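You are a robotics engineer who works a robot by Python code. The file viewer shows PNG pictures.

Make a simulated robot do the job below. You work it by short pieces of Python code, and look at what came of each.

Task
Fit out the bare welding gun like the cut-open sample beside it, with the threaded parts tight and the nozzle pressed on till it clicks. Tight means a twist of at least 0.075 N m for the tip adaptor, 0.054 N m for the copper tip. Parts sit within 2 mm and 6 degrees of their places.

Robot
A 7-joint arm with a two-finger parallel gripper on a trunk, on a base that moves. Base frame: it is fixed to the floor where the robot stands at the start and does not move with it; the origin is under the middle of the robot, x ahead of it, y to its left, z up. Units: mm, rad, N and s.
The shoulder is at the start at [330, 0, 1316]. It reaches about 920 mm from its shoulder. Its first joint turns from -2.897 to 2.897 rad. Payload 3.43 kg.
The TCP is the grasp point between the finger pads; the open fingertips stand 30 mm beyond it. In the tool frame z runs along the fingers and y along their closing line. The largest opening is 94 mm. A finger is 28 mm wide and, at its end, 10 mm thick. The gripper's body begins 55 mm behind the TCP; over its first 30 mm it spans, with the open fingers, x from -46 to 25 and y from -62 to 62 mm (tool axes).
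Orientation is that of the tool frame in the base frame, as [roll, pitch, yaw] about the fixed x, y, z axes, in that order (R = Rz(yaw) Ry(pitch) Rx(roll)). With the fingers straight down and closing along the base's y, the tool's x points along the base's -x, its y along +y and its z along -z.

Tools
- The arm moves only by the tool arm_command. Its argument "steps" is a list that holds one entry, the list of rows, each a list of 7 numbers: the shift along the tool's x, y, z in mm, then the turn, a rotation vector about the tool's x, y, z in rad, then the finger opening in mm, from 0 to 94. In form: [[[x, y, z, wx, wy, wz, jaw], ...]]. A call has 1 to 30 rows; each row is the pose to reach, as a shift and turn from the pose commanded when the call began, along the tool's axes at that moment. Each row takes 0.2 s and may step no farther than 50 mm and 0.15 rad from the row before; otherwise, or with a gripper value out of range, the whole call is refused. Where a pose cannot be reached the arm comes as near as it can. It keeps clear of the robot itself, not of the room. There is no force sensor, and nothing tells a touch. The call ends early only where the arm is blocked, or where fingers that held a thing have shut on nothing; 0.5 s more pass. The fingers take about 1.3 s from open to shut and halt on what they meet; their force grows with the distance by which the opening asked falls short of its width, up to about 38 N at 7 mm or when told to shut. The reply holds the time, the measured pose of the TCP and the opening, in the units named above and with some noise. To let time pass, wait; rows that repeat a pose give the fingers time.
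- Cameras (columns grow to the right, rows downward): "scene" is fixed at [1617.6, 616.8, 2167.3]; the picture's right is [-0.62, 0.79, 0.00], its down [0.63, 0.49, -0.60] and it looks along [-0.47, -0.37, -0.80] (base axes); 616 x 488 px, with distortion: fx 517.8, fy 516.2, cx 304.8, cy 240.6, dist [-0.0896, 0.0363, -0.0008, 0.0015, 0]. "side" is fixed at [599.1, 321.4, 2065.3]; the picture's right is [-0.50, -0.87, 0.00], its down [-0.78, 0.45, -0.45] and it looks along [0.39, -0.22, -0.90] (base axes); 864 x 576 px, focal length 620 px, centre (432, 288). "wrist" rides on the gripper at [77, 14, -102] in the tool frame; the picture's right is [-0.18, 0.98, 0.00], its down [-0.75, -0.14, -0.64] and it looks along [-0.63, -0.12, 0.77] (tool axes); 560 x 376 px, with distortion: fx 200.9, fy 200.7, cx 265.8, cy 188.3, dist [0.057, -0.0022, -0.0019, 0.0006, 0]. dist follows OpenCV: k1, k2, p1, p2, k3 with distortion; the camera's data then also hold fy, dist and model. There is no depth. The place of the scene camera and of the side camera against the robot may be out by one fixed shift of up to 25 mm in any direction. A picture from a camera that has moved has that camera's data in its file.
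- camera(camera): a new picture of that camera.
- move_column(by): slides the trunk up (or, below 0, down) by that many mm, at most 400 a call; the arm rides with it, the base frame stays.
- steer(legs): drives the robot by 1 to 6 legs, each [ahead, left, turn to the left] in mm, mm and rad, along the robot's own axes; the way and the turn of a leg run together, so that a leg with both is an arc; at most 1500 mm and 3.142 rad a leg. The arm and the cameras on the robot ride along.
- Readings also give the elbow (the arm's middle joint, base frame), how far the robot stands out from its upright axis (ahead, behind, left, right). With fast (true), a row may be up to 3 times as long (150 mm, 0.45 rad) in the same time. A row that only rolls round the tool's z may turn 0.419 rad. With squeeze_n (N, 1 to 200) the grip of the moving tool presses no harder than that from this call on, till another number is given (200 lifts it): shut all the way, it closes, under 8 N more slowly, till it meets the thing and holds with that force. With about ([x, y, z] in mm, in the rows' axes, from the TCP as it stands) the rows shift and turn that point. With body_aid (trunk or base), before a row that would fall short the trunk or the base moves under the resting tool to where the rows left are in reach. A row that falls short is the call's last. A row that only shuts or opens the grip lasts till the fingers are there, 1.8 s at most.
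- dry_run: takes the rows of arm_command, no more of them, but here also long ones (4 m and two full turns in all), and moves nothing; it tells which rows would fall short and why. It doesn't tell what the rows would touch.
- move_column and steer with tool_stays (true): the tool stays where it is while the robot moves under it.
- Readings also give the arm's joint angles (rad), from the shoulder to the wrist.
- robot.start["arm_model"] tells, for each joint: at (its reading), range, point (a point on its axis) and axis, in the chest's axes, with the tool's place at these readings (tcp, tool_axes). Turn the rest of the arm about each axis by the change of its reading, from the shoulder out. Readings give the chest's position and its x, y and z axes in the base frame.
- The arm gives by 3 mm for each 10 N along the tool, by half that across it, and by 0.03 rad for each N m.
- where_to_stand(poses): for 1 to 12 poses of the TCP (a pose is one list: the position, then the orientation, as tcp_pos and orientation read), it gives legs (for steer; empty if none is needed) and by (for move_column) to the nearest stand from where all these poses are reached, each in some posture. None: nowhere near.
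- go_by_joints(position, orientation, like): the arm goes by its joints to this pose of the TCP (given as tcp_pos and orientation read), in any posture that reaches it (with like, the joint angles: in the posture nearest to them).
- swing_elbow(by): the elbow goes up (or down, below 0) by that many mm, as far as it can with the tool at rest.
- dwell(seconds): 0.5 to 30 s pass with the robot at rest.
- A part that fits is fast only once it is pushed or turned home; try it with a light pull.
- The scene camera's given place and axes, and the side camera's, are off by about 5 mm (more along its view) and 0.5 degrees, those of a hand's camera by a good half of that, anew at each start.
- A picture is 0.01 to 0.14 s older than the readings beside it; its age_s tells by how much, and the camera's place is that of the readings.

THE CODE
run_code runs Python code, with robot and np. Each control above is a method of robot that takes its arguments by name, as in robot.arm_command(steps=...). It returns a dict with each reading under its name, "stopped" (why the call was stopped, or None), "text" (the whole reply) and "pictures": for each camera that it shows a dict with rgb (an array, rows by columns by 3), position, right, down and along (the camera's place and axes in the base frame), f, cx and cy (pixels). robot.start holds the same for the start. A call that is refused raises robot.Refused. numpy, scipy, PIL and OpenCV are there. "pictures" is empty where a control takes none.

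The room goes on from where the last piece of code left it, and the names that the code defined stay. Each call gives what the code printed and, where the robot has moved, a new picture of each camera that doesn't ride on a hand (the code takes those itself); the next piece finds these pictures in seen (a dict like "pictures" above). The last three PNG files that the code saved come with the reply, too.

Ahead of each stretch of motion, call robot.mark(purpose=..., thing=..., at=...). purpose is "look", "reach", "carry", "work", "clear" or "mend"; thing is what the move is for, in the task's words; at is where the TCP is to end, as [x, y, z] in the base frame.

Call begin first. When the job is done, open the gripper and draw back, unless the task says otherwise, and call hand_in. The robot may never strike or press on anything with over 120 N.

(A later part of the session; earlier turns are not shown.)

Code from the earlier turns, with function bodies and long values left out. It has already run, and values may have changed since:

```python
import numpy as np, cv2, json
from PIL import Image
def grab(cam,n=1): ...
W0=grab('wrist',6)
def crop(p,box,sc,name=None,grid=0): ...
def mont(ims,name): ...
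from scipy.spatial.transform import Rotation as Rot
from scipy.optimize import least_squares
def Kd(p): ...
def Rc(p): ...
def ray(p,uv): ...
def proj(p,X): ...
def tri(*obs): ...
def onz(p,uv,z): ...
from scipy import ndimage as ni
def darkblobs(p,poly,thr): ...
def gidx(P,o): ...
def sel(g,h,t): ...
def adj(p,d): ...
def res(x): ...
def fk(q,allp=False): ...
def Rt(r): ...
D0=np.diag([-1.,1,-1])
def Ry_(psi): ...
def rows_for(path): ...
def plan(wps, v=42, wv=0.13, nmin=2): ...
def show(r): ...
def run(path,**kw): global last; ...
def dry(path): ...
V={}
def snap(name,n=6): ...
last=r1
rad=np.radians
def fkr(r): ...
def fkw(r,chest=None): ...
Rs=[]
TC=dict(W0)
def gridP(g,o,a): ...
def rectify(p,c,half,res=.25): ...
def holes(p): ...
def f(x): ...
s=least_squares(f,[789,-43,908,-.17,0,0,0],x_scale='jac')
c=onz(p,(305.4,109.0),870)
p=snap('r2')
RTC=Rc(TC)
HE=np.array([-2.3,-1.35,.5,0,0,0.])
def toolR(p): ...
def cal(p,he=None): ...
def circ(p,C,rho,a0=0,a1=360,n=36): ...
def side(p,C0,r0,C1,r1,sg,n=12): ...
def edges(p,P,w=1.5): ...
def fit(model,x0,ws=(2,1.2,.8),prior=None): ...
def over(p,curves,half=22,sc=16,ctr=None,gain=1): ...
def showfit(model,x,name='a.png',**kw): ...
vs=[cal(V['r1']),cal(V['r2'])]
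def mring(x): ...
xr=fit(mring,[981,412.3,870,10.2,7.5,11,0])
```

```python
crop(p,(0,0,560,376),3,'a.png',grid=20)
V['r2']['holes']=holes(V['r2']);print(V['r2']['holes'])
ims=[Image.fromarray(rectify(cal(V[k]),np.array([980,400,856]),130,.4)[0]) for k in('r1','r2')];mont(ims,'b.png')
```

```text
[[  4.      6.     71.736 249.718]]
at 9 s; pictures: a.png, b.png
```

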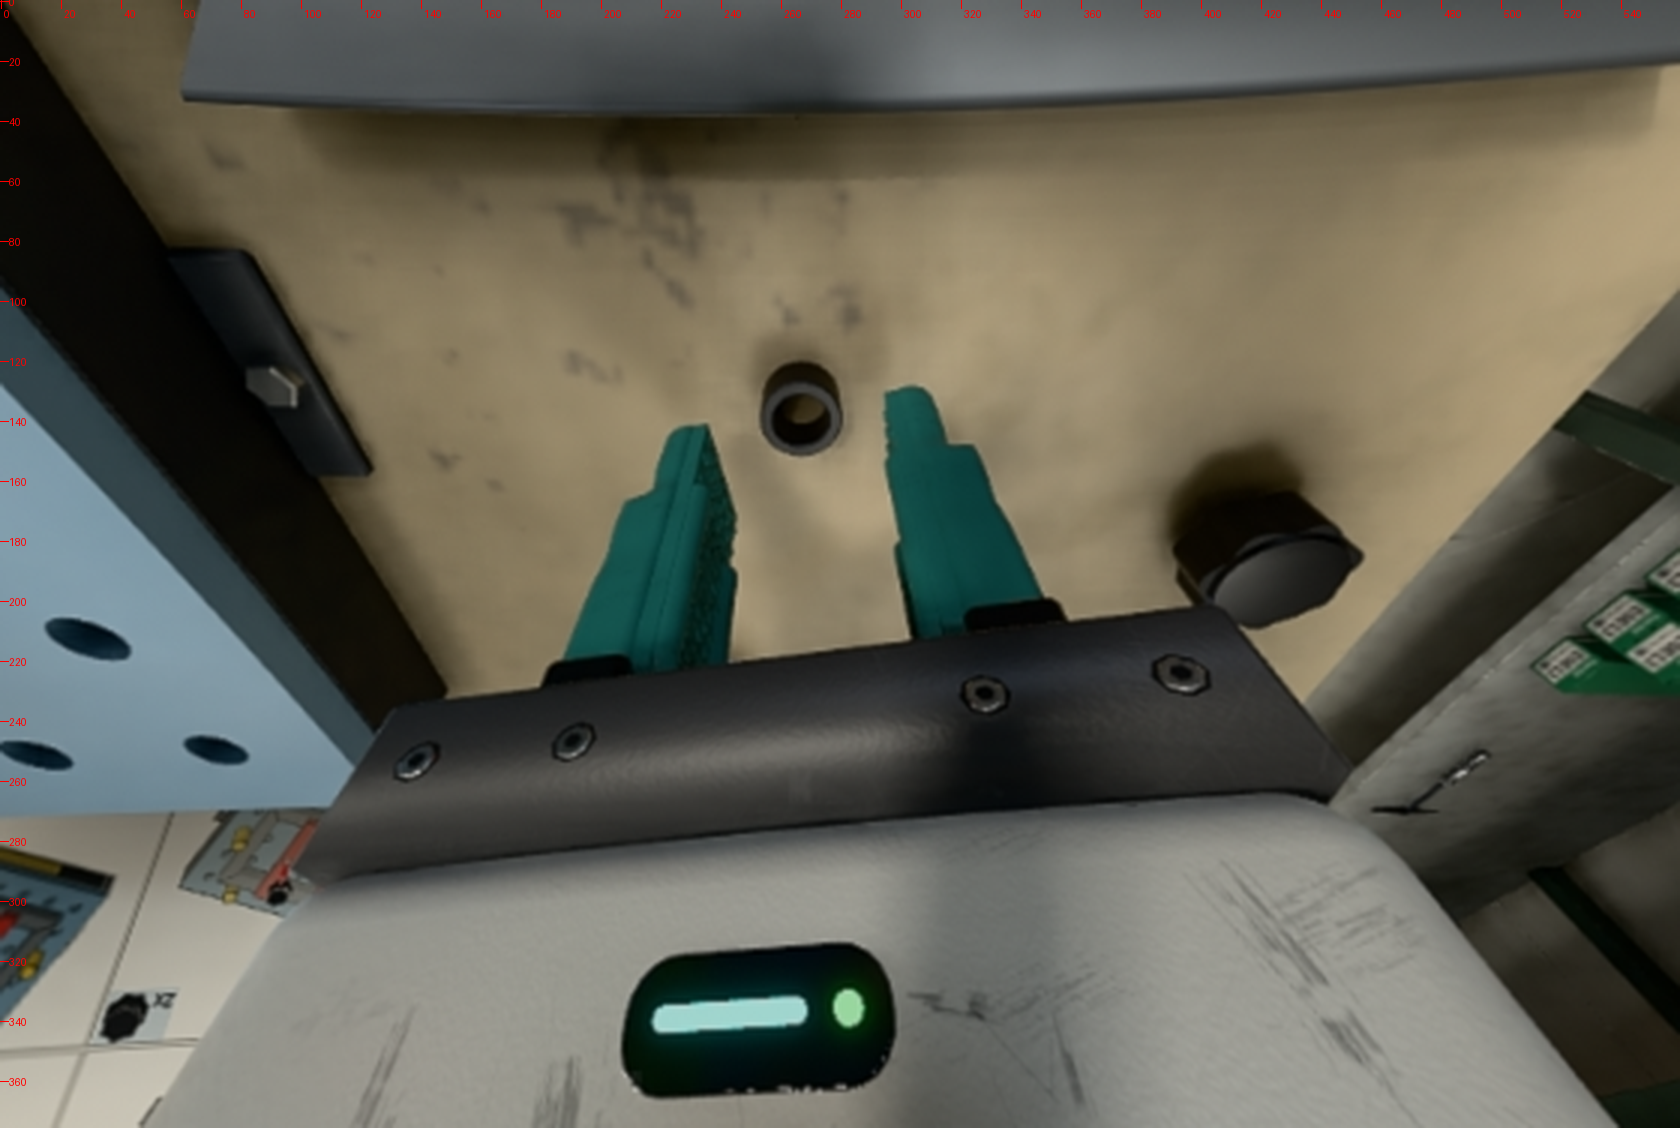

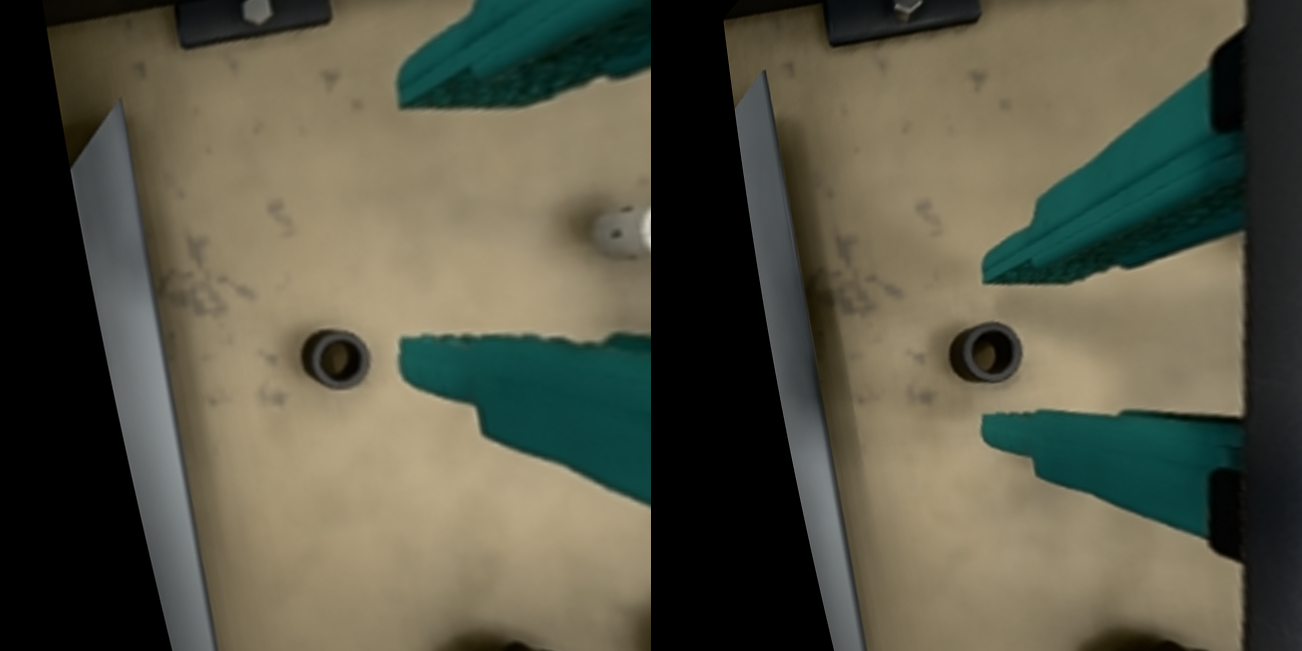

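```python
ZT=856.
def holes(p):
    out=[]
    for i in range(5):
        for j in range(7):
            if i==2 and j in(2,4):continue
            c=gridP([[i,j]],np.array([791,-43.3,909.4]),-.174)[0]
            d=c-p['position']
            if d@p['along']<.45*np.linalg.norm(d): continue
            u=proj(p,circ(p,c,12))
            if u.min()<1 or u[:,0].max()>558 or u[:,1].max()>374:continue
            im,X,Y=rectify(p,c,13,.25);g=im[...,2].astype(float);rr=np.hypot(X-c[0],Y-c[1])
            b=im[(rr>11)&(rr<12)].astype(float)
            if b[:,2].min()<.7*np.median(b[:,2]) or np.median(b[:,2]-b[:,0])<20 or np.median(b[:,0])<60:continue
            m=(g<.65*np.median(b[:,2]))&(rr<11.5);d=2*np.sqrt(m.sum()*.0625/np.pi)
            if 14<d<18: out.append((i,j,*proj(p,[X[m].mean(),Y[m].mean(),c[2]])[0]))
    return np.array(out).reshape(-1,4)
def tmask(im):
    f=im.astype(float)+1e-3;a=f[...,1]/f[...,0];b=f[...,2]/f[...,0]
    return (a>.84)&(a<.96)&(b>.58)&(b<.8)&(f[...,0]>95)
def band(im,res,s1=1.2,s2=4):
    g=np.log(im[...,0].astype(np.float32)+5);return ni.gaussian_filter(g,s1/res)-ni.gaussian_filter(g,s2/res)
SP=[]  # table spots: dict(P,ref,obs)
def newspots(k,c,half,thr=.018):
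    p=cam(k);im,X,Y=rectify(p,np.array([*c,ZT]),half,.5);m=ni.binary_erosion(ni.binary_closing(tmask(im),iterations=4),iterations=26);b=band(im,.5)
    pk=(b==ni.minimum_filter(b,25))&(b<-thr)&m
    for x,y in zip(X[pk],Y[pk]):
        if all(np.hypot(x-s['P'][0],y-s['P'][1])>8 for s in SP): SP.append(dict(P=np.array([x,y,ZT]),ref=k,obs={k:proj(p,[x,y,ZT])[0]}))
def match(k):
    p=cam(k);n=0
    for s in SP:
        if s['ref']==k: n+=1;continue
        s['obs'].pop(k,None);q=cam(s['ref']);P=onz(q,s['obs'][s['ref']],ZT);d=P-p['position']
        if d@p['along']<.5*np.linalg.norm(d) or np.linalg.norm(d)>560: continue
        a=rectify(q,P,18,.5)[0];b=rectify(p,P,18,.5)[0]
        if ni.binary_closing(tmask(b),iterations=4)[12:-12,12:-12].mean()<.99:continue
        sm=max(1.2,np.linalg.norm(d)/250,np.linalg.norm(P-q['position'])/250)
        A=band(a,.5,sm)[22:-22,22:-22];B=band(b,.5,sm)[14:-14,14:-14]
        c=cv2.matchTemplate(B,A,cv2.TM_CCOEFF_NORMED);i,j=np.unravel_index(c.argmax(),c.shape)
        if c.max()<.85 or min(i,j)<1 or max(i,j)>15:continue
        sub=lambda a,b,c:(a-c)/(2*(a-2*b+c))
        dx=(j-8+sub(*c[i,j-1:j+2]))*.5;dy=(i-8+sub(*c[i-1:i+2,j]))*.5
        s['obs'][k]=proj(p,P+[dx,dy,0])[0];n+=1
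    return n
CAMT=np.array([77.,14.4,-102.]);POSE={};HEc=np.r_[74.7,12.7,-101.3,0,0,0]
CH=np.array([617.4,49.3,1316.2])
def meas(k):
    v=V[k];r=v['r'];R3=toolR(v)
    return [(np.array(r['tcp_pos']),Rt(r)),(v['position']-R3@CAMT,R3),fkw(r)]
def mkcam(k,t,R,he):
    q=dict(V[k]);q['position']=t+R@he[:3];q['right'],q['down'],q['along']=(R@Rot.from_rotvec(he[3:]).as_matrix()@RTC).T;q['t']=t;q['R']=R;return q
FB=np.zeros(6)
def pose0(k):
    m=meas(k);m[2]=(m[2][0]+FB[:3],m[2][1]);return np.mean([a for a,b in m],0),Rot.from_matrix(np.array([b for a,b in m])).mean().as_matrix()
def cam(k): return mkcam(k,*(POSE[k] if k in POSE else pose0(k)),HEc)
FT={} # free features: name -> {view:uv}
FING=[(-1,1,94.1,(199.3,146.5)),(-1,-1,94.1,(212.5,177)),(1,1,94.1,(334.5,123)),(1,-1,94.1,(333.2,158.3)),(-1,1,47.2,(231,141.2)),(1,1,47.2,(298.8,129.3)),(-1,1,40,(235.5,140.5)),(1,1,40,(294,130.1))]
KW,DW=Kd(W0)
def pj(t,R,he,X):
    c=(np.atleast_2d(X)-t-R@he[:3])@(R@Rot.from_rotvec(he[3:]).as_matrix()@RTC)
    x=c[:,0]/c[:,2];y=c[:,1]/c[:,2];r2=x*x+y*y;g=1+DW[0]*r2+DW[1]*r2*r2
    return np.c_[KW[0,0]*(x*g+2*DW[2]*x*y+DW[3]*(r2+2*x*x))+KW[0,2],KW[1,1]*(y*g+DW[2]*(r2+2*y*y)+2*DW[3]*x*y)+KW[1,2]]
def BA(ks,fw=1.,verbose=True):
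    global HEc,ZT,FB,FP,COV
    P0=[pose0(k) for k in ks];Ms=[meas(k) for k in ks]
    sp=[s for s in SP if sum(k in s['obs'] for k in ks)>1];fn=[n for n in FT if sum(k in FT[n] for k in ks)>1]
    F0=[tri(*[(cam(k),u) for k,u in FT[n].items() if k in ks])[0] for n in fn]
    x0=np.r_[HEc,791,-43,909,-.174,ZT,FB,0,14,np.zeros(6*len(ks)),np.ravel([s['P'][:2] for s in sp]),np.ravel(F0)];a=19;b=a+6*len(ks);c=b+2*len(sp)
    O=[]
    for k in ks:
        i1=[i for i,s in enumerate(sp) if k in s['obs']];i2=[i for i,n in enumerate(fn) if k in FT[n]];h=V[k].get('holes',np.zeros((0,4)))
        O.append((i1,i2,h,np.array([sp[i]['obs'][k] for i in i1]+[FT[fn[i]][k] for i in i2]+list(h[:,2:])).reshape(-1,2),np.r_[[.2]*len(i1),[.15]*len(i2),[.1]*len(h)][:,None]))
    def ps(x): return [(t+d[:3],Rot.from_rotvec(d[3:]).as_matrix()@R) for (t,R),d in zip(P0,x[a:b].reshape(-1,6))]
    def sk(M): return np.array([M[2,1]-M[1,2],M[0,2]-M[2,0],M[1,0]-M[0,1]])/2
    def f(x):
        he=x[:6];r=[(he[:3]-CAMT)/2.5,he[3:]/.004,x[11:14]/1.5,x[14:17]/.002,[x[17]/.7,(x[18]-14)/.5]]
        r.append(fw*((pj(np.zeros(3),np.eye(3),he,[[sx*x[18],sy*(w+x[17])/2,30] for sy,sx,w,_ in FING])-[u for *_,u in FING])/.6).ravel())
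        S=np.c_[x[b:c].reshape(-1,2),np.full(len(sp),x[10])];F=x[c:].reshape(-1,3)
        for (t,R),M,(i1,i2,h,uv,sg) in zip(ps(x),Ms,O):
            for j,(tm,Rm) in enumerate(M):
                r+=[(t-tm-(x[11:14] if j==2 else 0))/(.6 if j<2 else .6),(sk(R@Rm.T)-(x[14:17] if j==2 else 0))/(.002,.0012,.0012)[j]]
            if len(uv): r.append(((pj(t,R,he,np.vstack([S[i1],F[i2],gridP(h[:,:2],x[6:9],x[9])]))-uv)/sg).ravel())
        return np.concatenate(r)
    s=least_squares(f,x0,x_scale='jac',loss='soft_l1',f_scale=2,max_nfev=25);x=s.x
    HEc=x[:6];ZT=x[10];FB=x[11:17];FP=dict(zip(fn,x[c:].reshape(-1,3)));COV=np.linalg.pinv(s.jac.T@s.jac,rcond=1e-14);sd=np.sqrt(np.diag(COV))
    print('rms',np.sqrt(np.mean(s.fun**2)).round(2),'HE',HEc[:3],HEc[3:]*1000,'sd',sd[:3],'grid',x[6:10],'ZT',ZT.round(2),sd[10].round(2),'FB',FB[:3],x[17:19])
    for k,pp,M,o in zip(ks,ps(x),Ms,O):
        POSE[k]=pp
        if verbose: print(k,len(o[3]),pp[0].round(2),[(m[0]-pp[0]).round(1).tolist() for m in M],'vs cmd',(pp[0]-V[k]['cmd']['p']).round(1) if 'cmd' in V[k] else '')
    for n in fn: print(n,FP[n].round(2))
for k in V: V[k]['holes']=holes(cam(k))
newspots('r2',(980,400),140)
print(len(SP),[(k,match(k),len(V[k]['holes'])) for k in V])
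FT['ring']={}
for k in('r1','r2'):
    p=cam(k)
    m=lambda x:[(p,circ(p,np.r_[x[:2],868],x[2])),(p,circ(p,np.r_[x[:2],868],x[3])),(p,circ(p,np.r_[x[:2],868-x[4]],x[2],-70,70,16)),(p,circ(p,np.r_[x[:2],868-x[4]],x[3],130,230,10))]
    x=fit(m,[981,412.3,10.8,7.9,14]);FT['ring'][k]=proj(p,np.r_[x[:2],868])[0]
BA(list(V))
```

```text
21 [('w1', 0, 18), ('r1', 9, 10), ('w0', 0, 0), ('r2', 21, 2)]
fit [980.99 411.63  10.99   7.87  14.23] rms 0.211 96
fit [981.28 410.9   10.91   8.05  14.9 ] rms 0.259 91
rms 0.51 HE [  74.605   12.391 -100.729] [-0.482 -2.856 -0.583] sd [0.61  0.221 1.032] grid [791.929 -44.416 907.851  -0.174] ZT 857.64 1.2 FB [ 0.276  1.154 -0.405] [ 0.719 13.826]
w1 18 [ 804.22 -185.21 1240.72] [[0.2, -0.4, -0.6], [-0.1, -0.2, 0.0], [-0.6, -1.2, 0.6]] vs cmd [-0.2 -0.   0.3]
r1 20 [ 969.31  369.79 1001.33] [[-0.6, 0.2, 0.6], [0.5, 0.3, 1.0], [-0.1, -1.3, 0.2]] vs cmd [ 1.3 -0.2  1.3]
w0 0 [ 517.23 -234.75 1240.94] [[-0.0, 0.3, -0.2], [-0.3, -0.3, -0.1], [0.0, -1.2, 0.7]] vs cmd 
r2 12 [981.35 411.9  919.5 ] [[0.7, -0.0, 0.2], [-0.3, 0.2, -0.9], [-0.5, -1.1, 0.2]] vs cmd [ 0.9 -0.5 -0.5]
ring [980.16 411.3  871.31]
at 9 s; pictures: none, as the robot has not moved
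```

```python
pa=plan([[979.4,411.7,892.5,0,40]],v=20)
r=run(np.vstack([pa,[979.4,411.7,892.5,0,0]]),squeeze_n=20)
p=snap('r3');crop(p,(200,90,340,230),8,'a.png',grid=10)
```

```text
t 11.5 cmd [979.4 411.7 892.5] psi 0.0 err [ 2.  -0.1  2.3] [-0.001 -0.003 -0.002] w 20.9 q [-1.56, 1.19, 1.693, 1.351, -1.22, -1.375, 0.152] chest [617.3, 49.4, 1316.1] stopped None
at 12 s; pictures: scene, side, a.png
```

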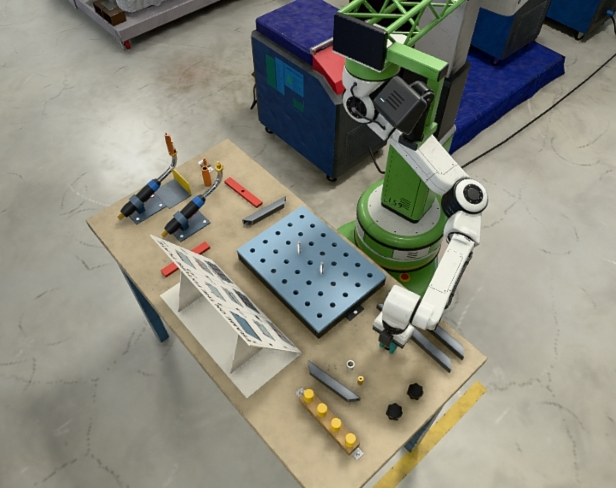

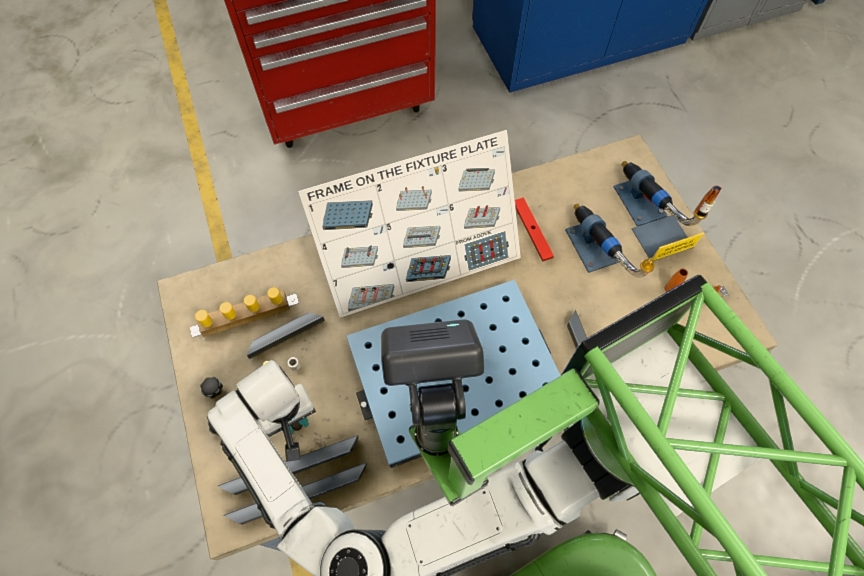

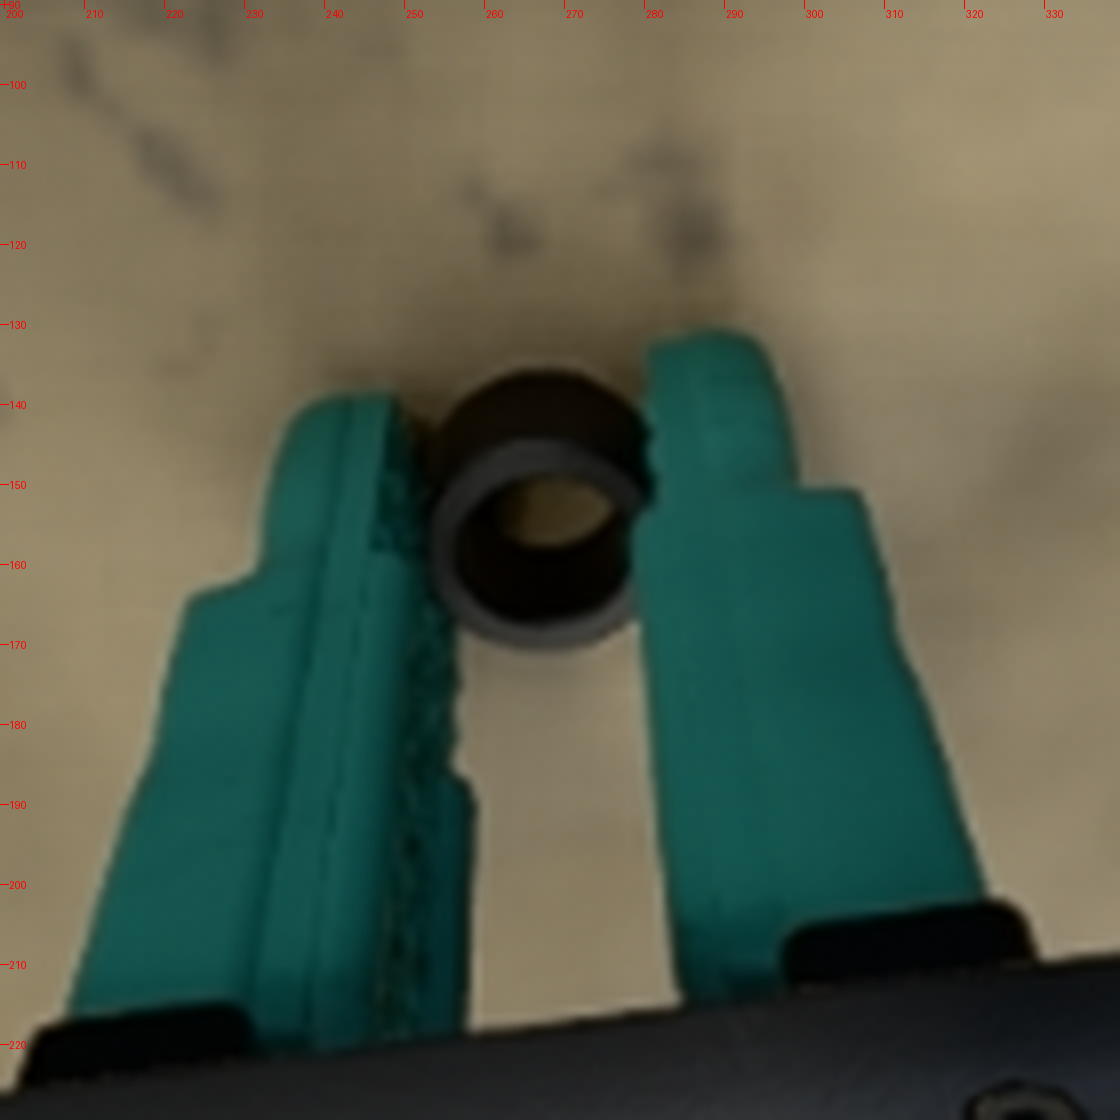

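```python
print(match('r3'));BA(list(V))
def tcam(k): return mkcam(k,np.zeros(3),D0,HEc)   # picture in the tool's own frame, held upright
p=tcam('r3')
def mr(x): return [(p,circ(p,x[:3],x[3],-40,40,10)),(p,circ(p,x[:3],x[3],140,220,10)),(p,circ(p,x[:3],x[4],-50,220)),(p,circ(p,x[:3]-[0,0,x[5]],x[3],-50,50,16)),(p,circ(p,x[:3]-[0,0,x[5]],x[4],140,220,10))]
zz=FP['ring'][2]-POSE['r3'][0][2]
xr=fit(mr,[0,0,zz,10.7,7.8,14],prior=lambda x:(x[2]-zz)*10)
robot.mark(purpose='carry',thing='insulator ring',at=[872,-311,1066])
r=run(plan([[975,395,980,0,0],[915,40,1130,0,0],[878,-255,1140,0,0]]))
p=snap('g1');crop(p,(0,0,560,376),3,'a.png',grid=20)
```

```text
9
rms 0.6 HE [  74.637   12.41  -100.725] [-0.473 -3.066 -0.353] sd [0.611 0.219 1.033] grid [792.1   -44.253 907.933  -0.174] ZT 857.66 1.17 FB [ 0.408  1.264 -0.211] [ 0.723 13.828]
w1 18 [ 804.29 -185.07 1240.77] [[0.1, -0.5, -0.7], [-0.2, -0.3, -0.0], [-0.7, -1.3, 0.5]] vs cmd [-0.1  0.1  0.4]
r1 20 [ 969.56  369.9  1001.41] [[-0.9, 0.1, 0.5], [0.3, 0.2, 0.9], [-0.3, -1.4, 0.1]] vs cmd [ 1.6 -0.1  1.4]
w0 0 [ 517.27 -234.71 1241.  ] [[-0.1, 0.3, -0.3], [-0.3, -0.3, -0.1], [-0.0, -1.2, 0.7]] vs cmd 
r2 13 [981.62 412.04 919.61] [[0.4, -0.1, 0.1], [-0.5, 0.1, -1.0], [-0.8, -1.2, 0.1]] vs cmd [ 1.1 -0.3 -0.4]
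r3 9 [980.73 411.49 893.83] [[0.7, 0.1, 1.0], [0.5, 0.9, -0.3], [-0.3, -1.3, -0.3]] vs cmd [ 1.3 -0.2  1.3]
ring [980.48 411.44 871.33]
fit [  0.38  -0.35 -22.5   10.75   7.81  14.23] rms 0.245 81
t 16.9 cmd [ 878. -255. 1140.] psi 0.0 err [ 0.2 -0.9  1.7] [ 0.002 -0.003 -0.002] w 20.9 q [-0.113, 1.592, 1.494, 1.948, -1.616, -1.634, -1.836] chest [617.9, 50.9, 1312.6] stopped None
at 17 s; pictures: scene, side, a.png
```

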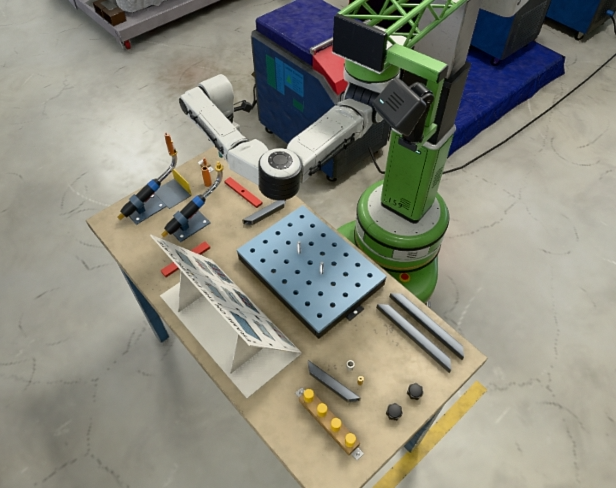

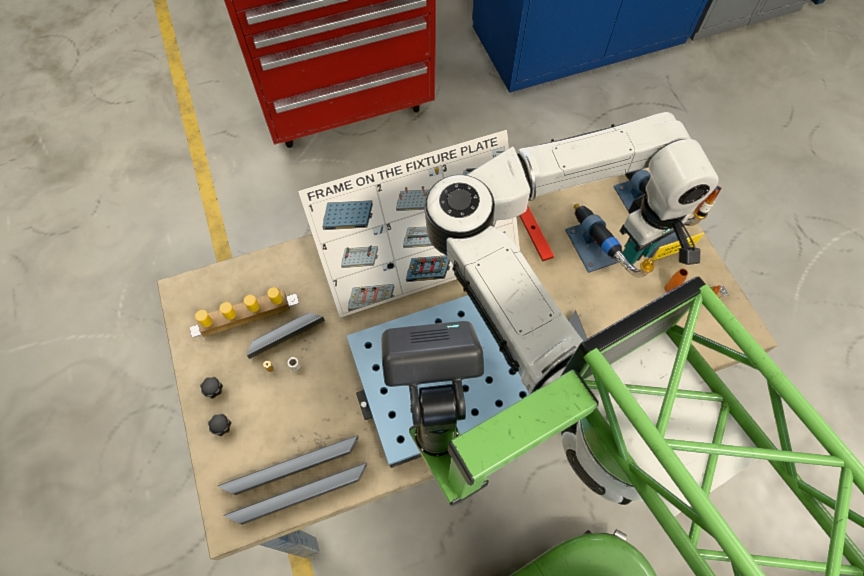

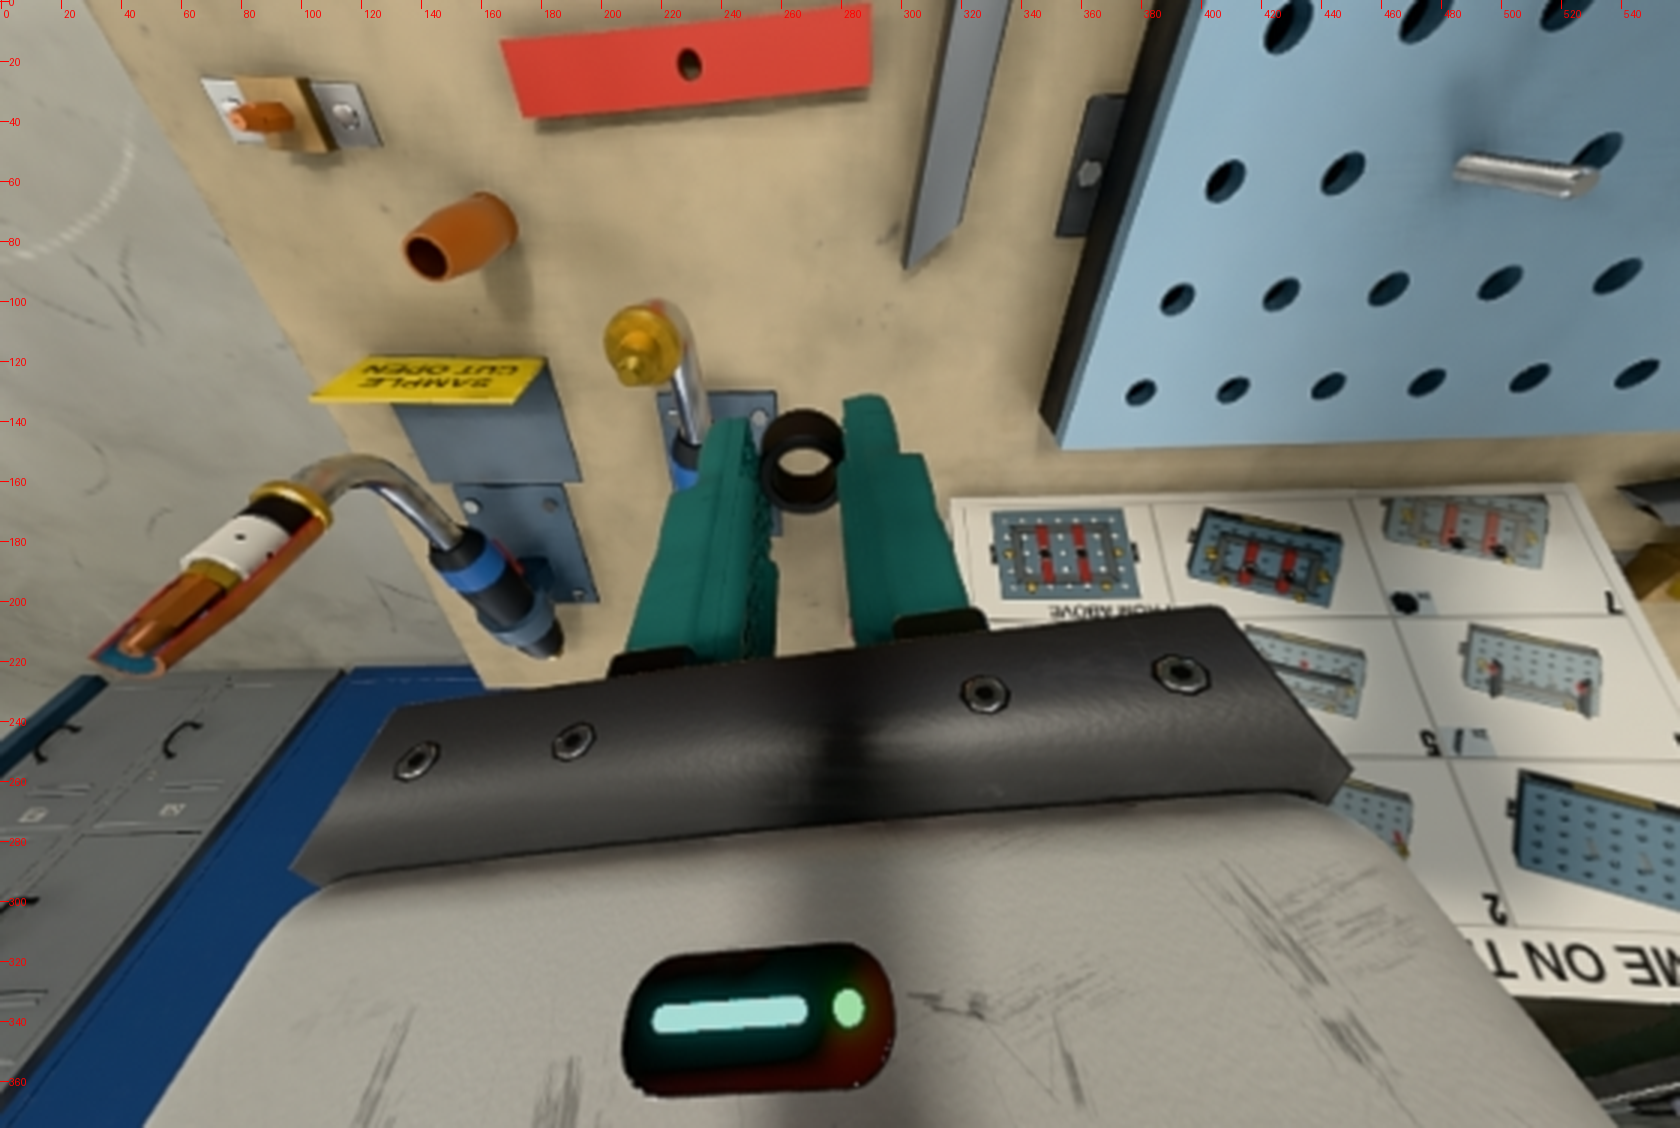

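```python
crop(p,(20,150,120,235),14,'a.png',grid=5)
mont([crop(p,(192,92,238,138),20,grid=5),crop(p,(62,18,108,64),20,grid=5)],'b.png')
V['g1']['holes']=holes(cam('g1'));newspots('g1',(850,-350),250,.012);print(len(SP),[(k,match(k)) for k in V]);BA(list(V))
print(tri((cam('g1'),(213.3,114.5)),(cam('w1'),(201,143.5))))
```

```text
52 [('w1', 14), ('r1', 9), ('w0', 0), ('r2', 21), ('r3', 9), ('g1', 31)]
rms 0.6 HE [  74.625   12.5   -100.729] [ 0.237 -2.955 -0.47 ] sd [0.606 0.205 1.033] grid [792.212 -44.174 908.173  -0.174] ZT 857.97 1.15 FB [ 0.428  1.091 -0.123] [ 0.729 13.827]
w1 32 [ 804.35 -184.95 1241.23] [[0.1, -0.7, -1.1], [-0.2, -0.4, -0.5], [-0.7, -1.5, 0.0]] vs cmd [-0.1  0.3  0.8]
r1 20 [ 969.6   369.98 1001.5 ] [[-0.9, 0.0, 0.4], [0.3, 0.1, 0.8], [-0.3, -1.5, 0.0]] vs cmd [ 1.6 -0.   1.5]
w0 0 [ 517.28 -234.77 1241.03] [[-0.1, 0.4, -0.3], [-0.3, -0.3, -0.2], [-0.0, -1.2, 0.6]] vs cmd 
r2 13 [981.63 412.06 919.67] [[0.4, -0.2, 0.0], [-0.6, 0.1, -1.0], [-0.8, -1.2, 0.0]] vs cmd [ 1.1 -0.3 -0.3]
r3 9 [980.73 411.5  893.97] [[0.7, 0.1, 0.8], [0.5, 0.9, -0.4], [-0.3, -1.3, -0.4]] vs cmd [ 1.3 -0.2  1.5]
g1 27 [ 878.24 -255.31 1140.67] [[-0.0, -0.6, 1.0], [0.3, 1.1, 0.4], [-0.4, 0.8, 0.4]] vs cmd [ 0.2 -0.3  0.7]
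ring [980.45 411.46 871.5 ]
(array([ 870.4, -311.1, 1028.7]), [np.float64(0.1), np.float64(0.1)])
at 17 s; pictures: a.png, b.png
```

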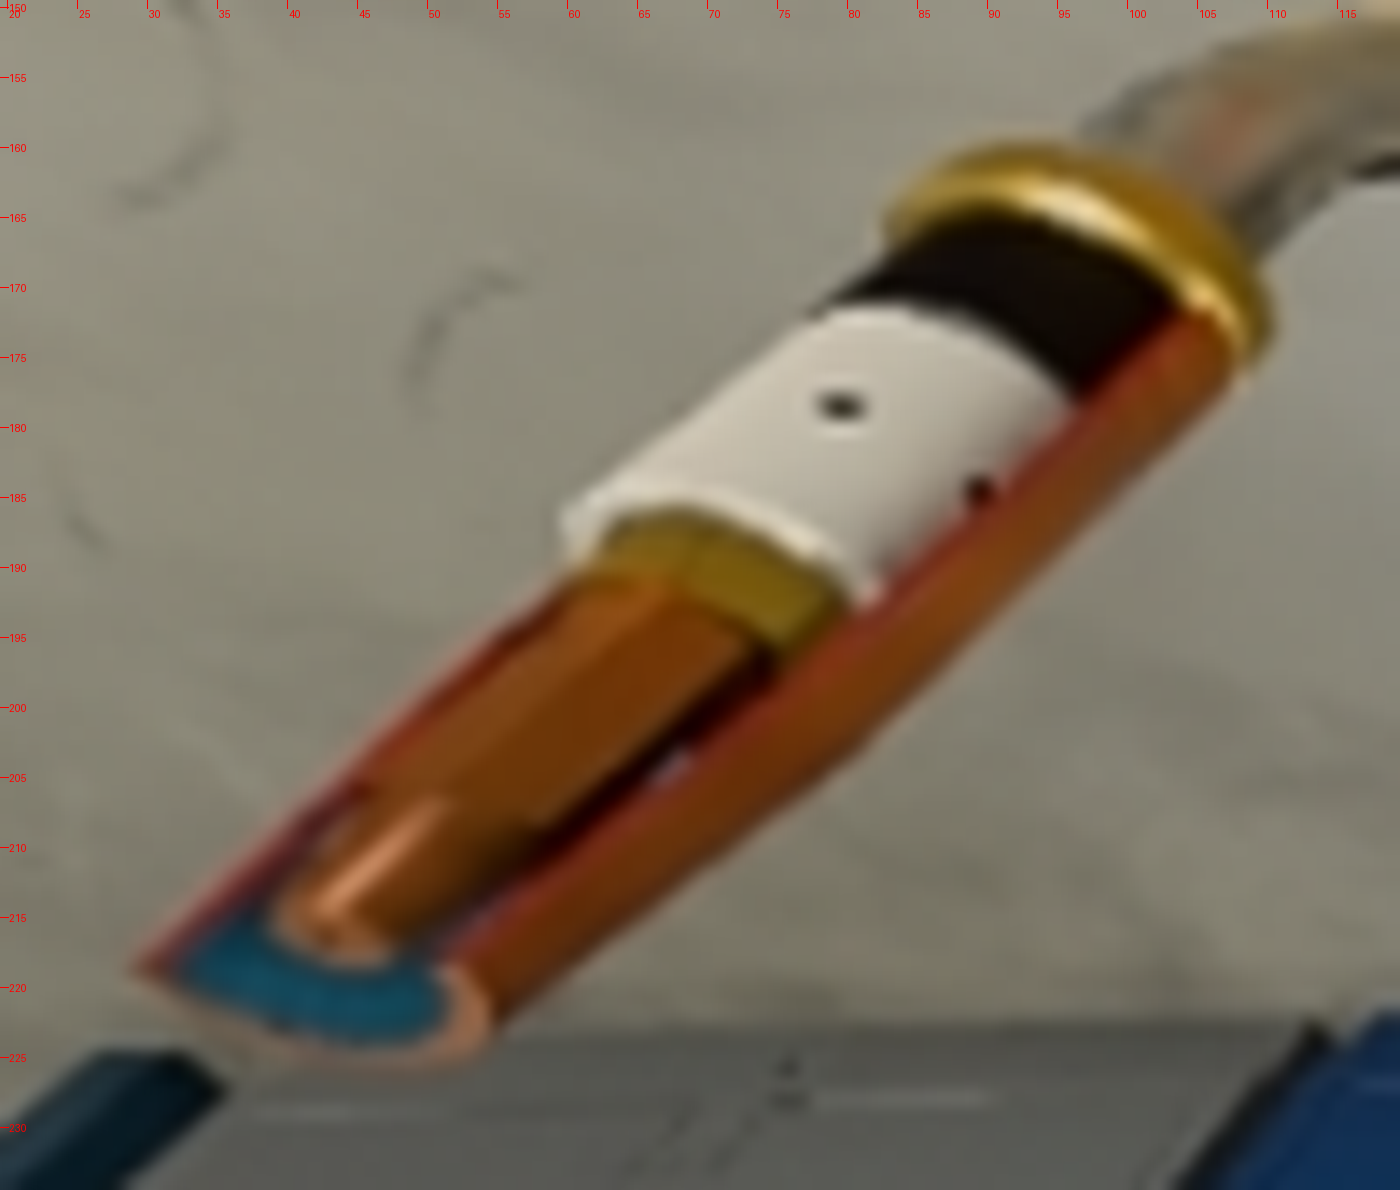

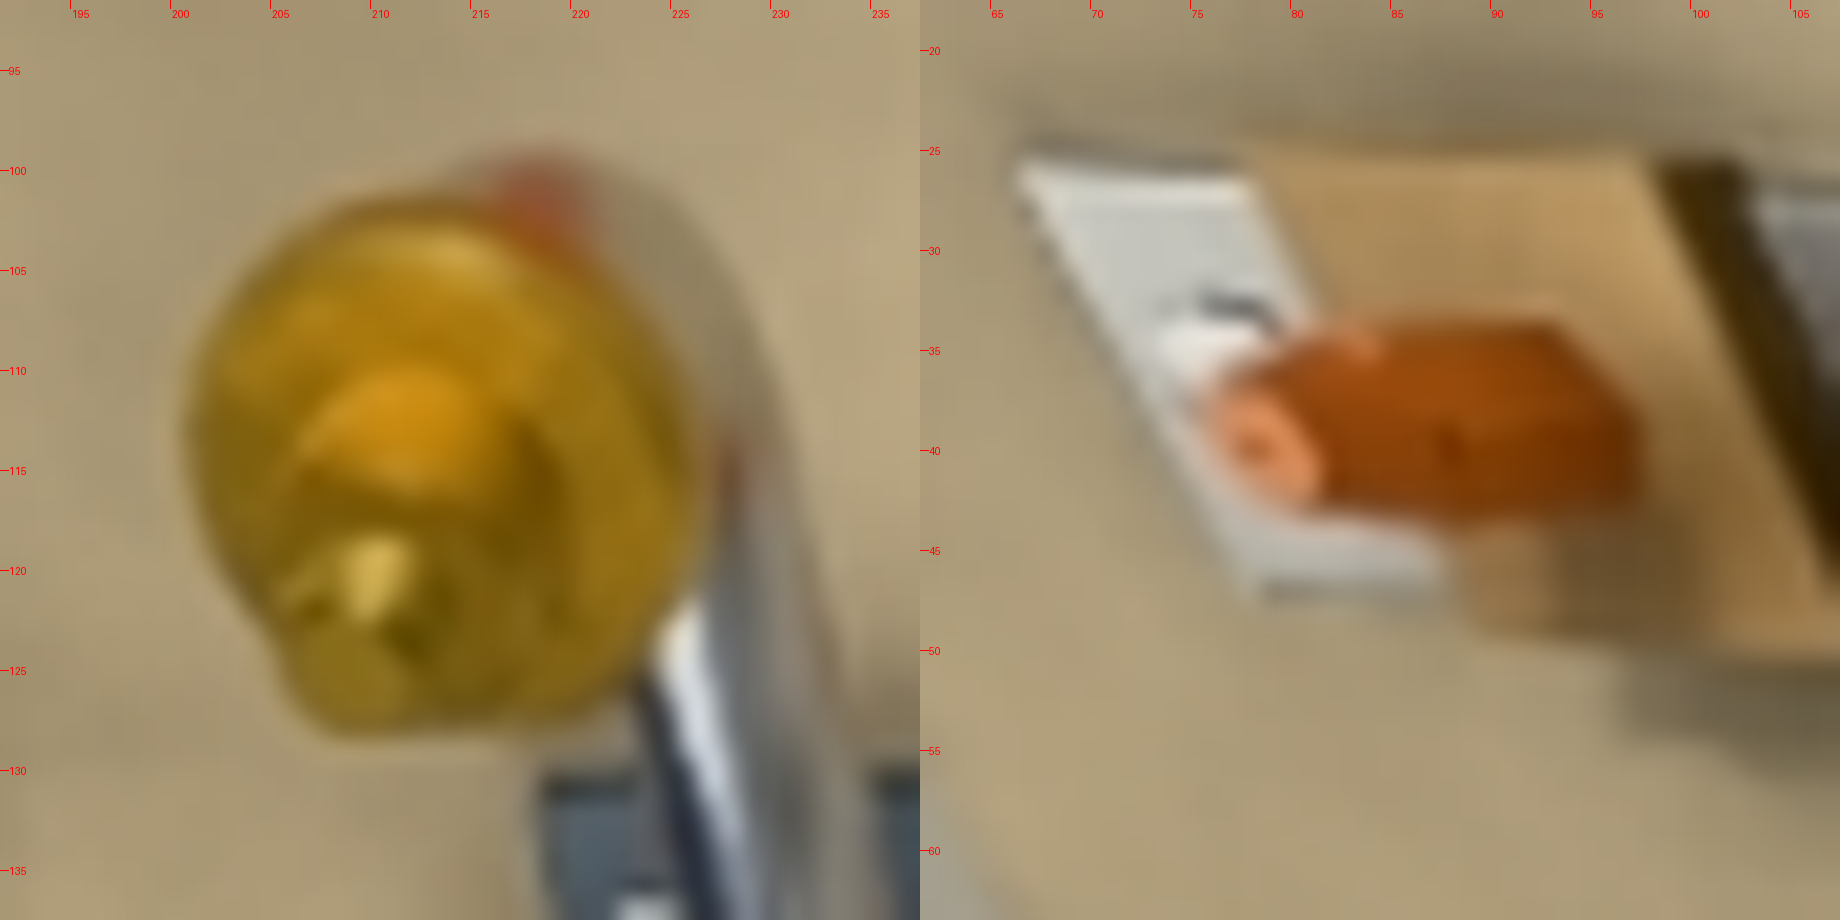

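```python
r=run(plan([[870,-310.5,1123,0,0]],v=30))
p=snap('g2');crop(p,(0,0,560,376),3,'a.png',grid=20);crop(p,(235,95,300,175),16,'b.png',grid=5)
```

```text
t 18.1 cmd [ 870.  -310.5 1123. ] psi 0.0 err [-0.6  0.  -0.5] [ 0.002 -0.003 -0.002] w 20.9 q [0.04, 1.562, 1.52, 1.815, -1.573, -1.621, -1.854] chest [617.9, 51.1, 1312.6] stopped None
at 18 s; pictures: scene, side, a.png, b.png
```

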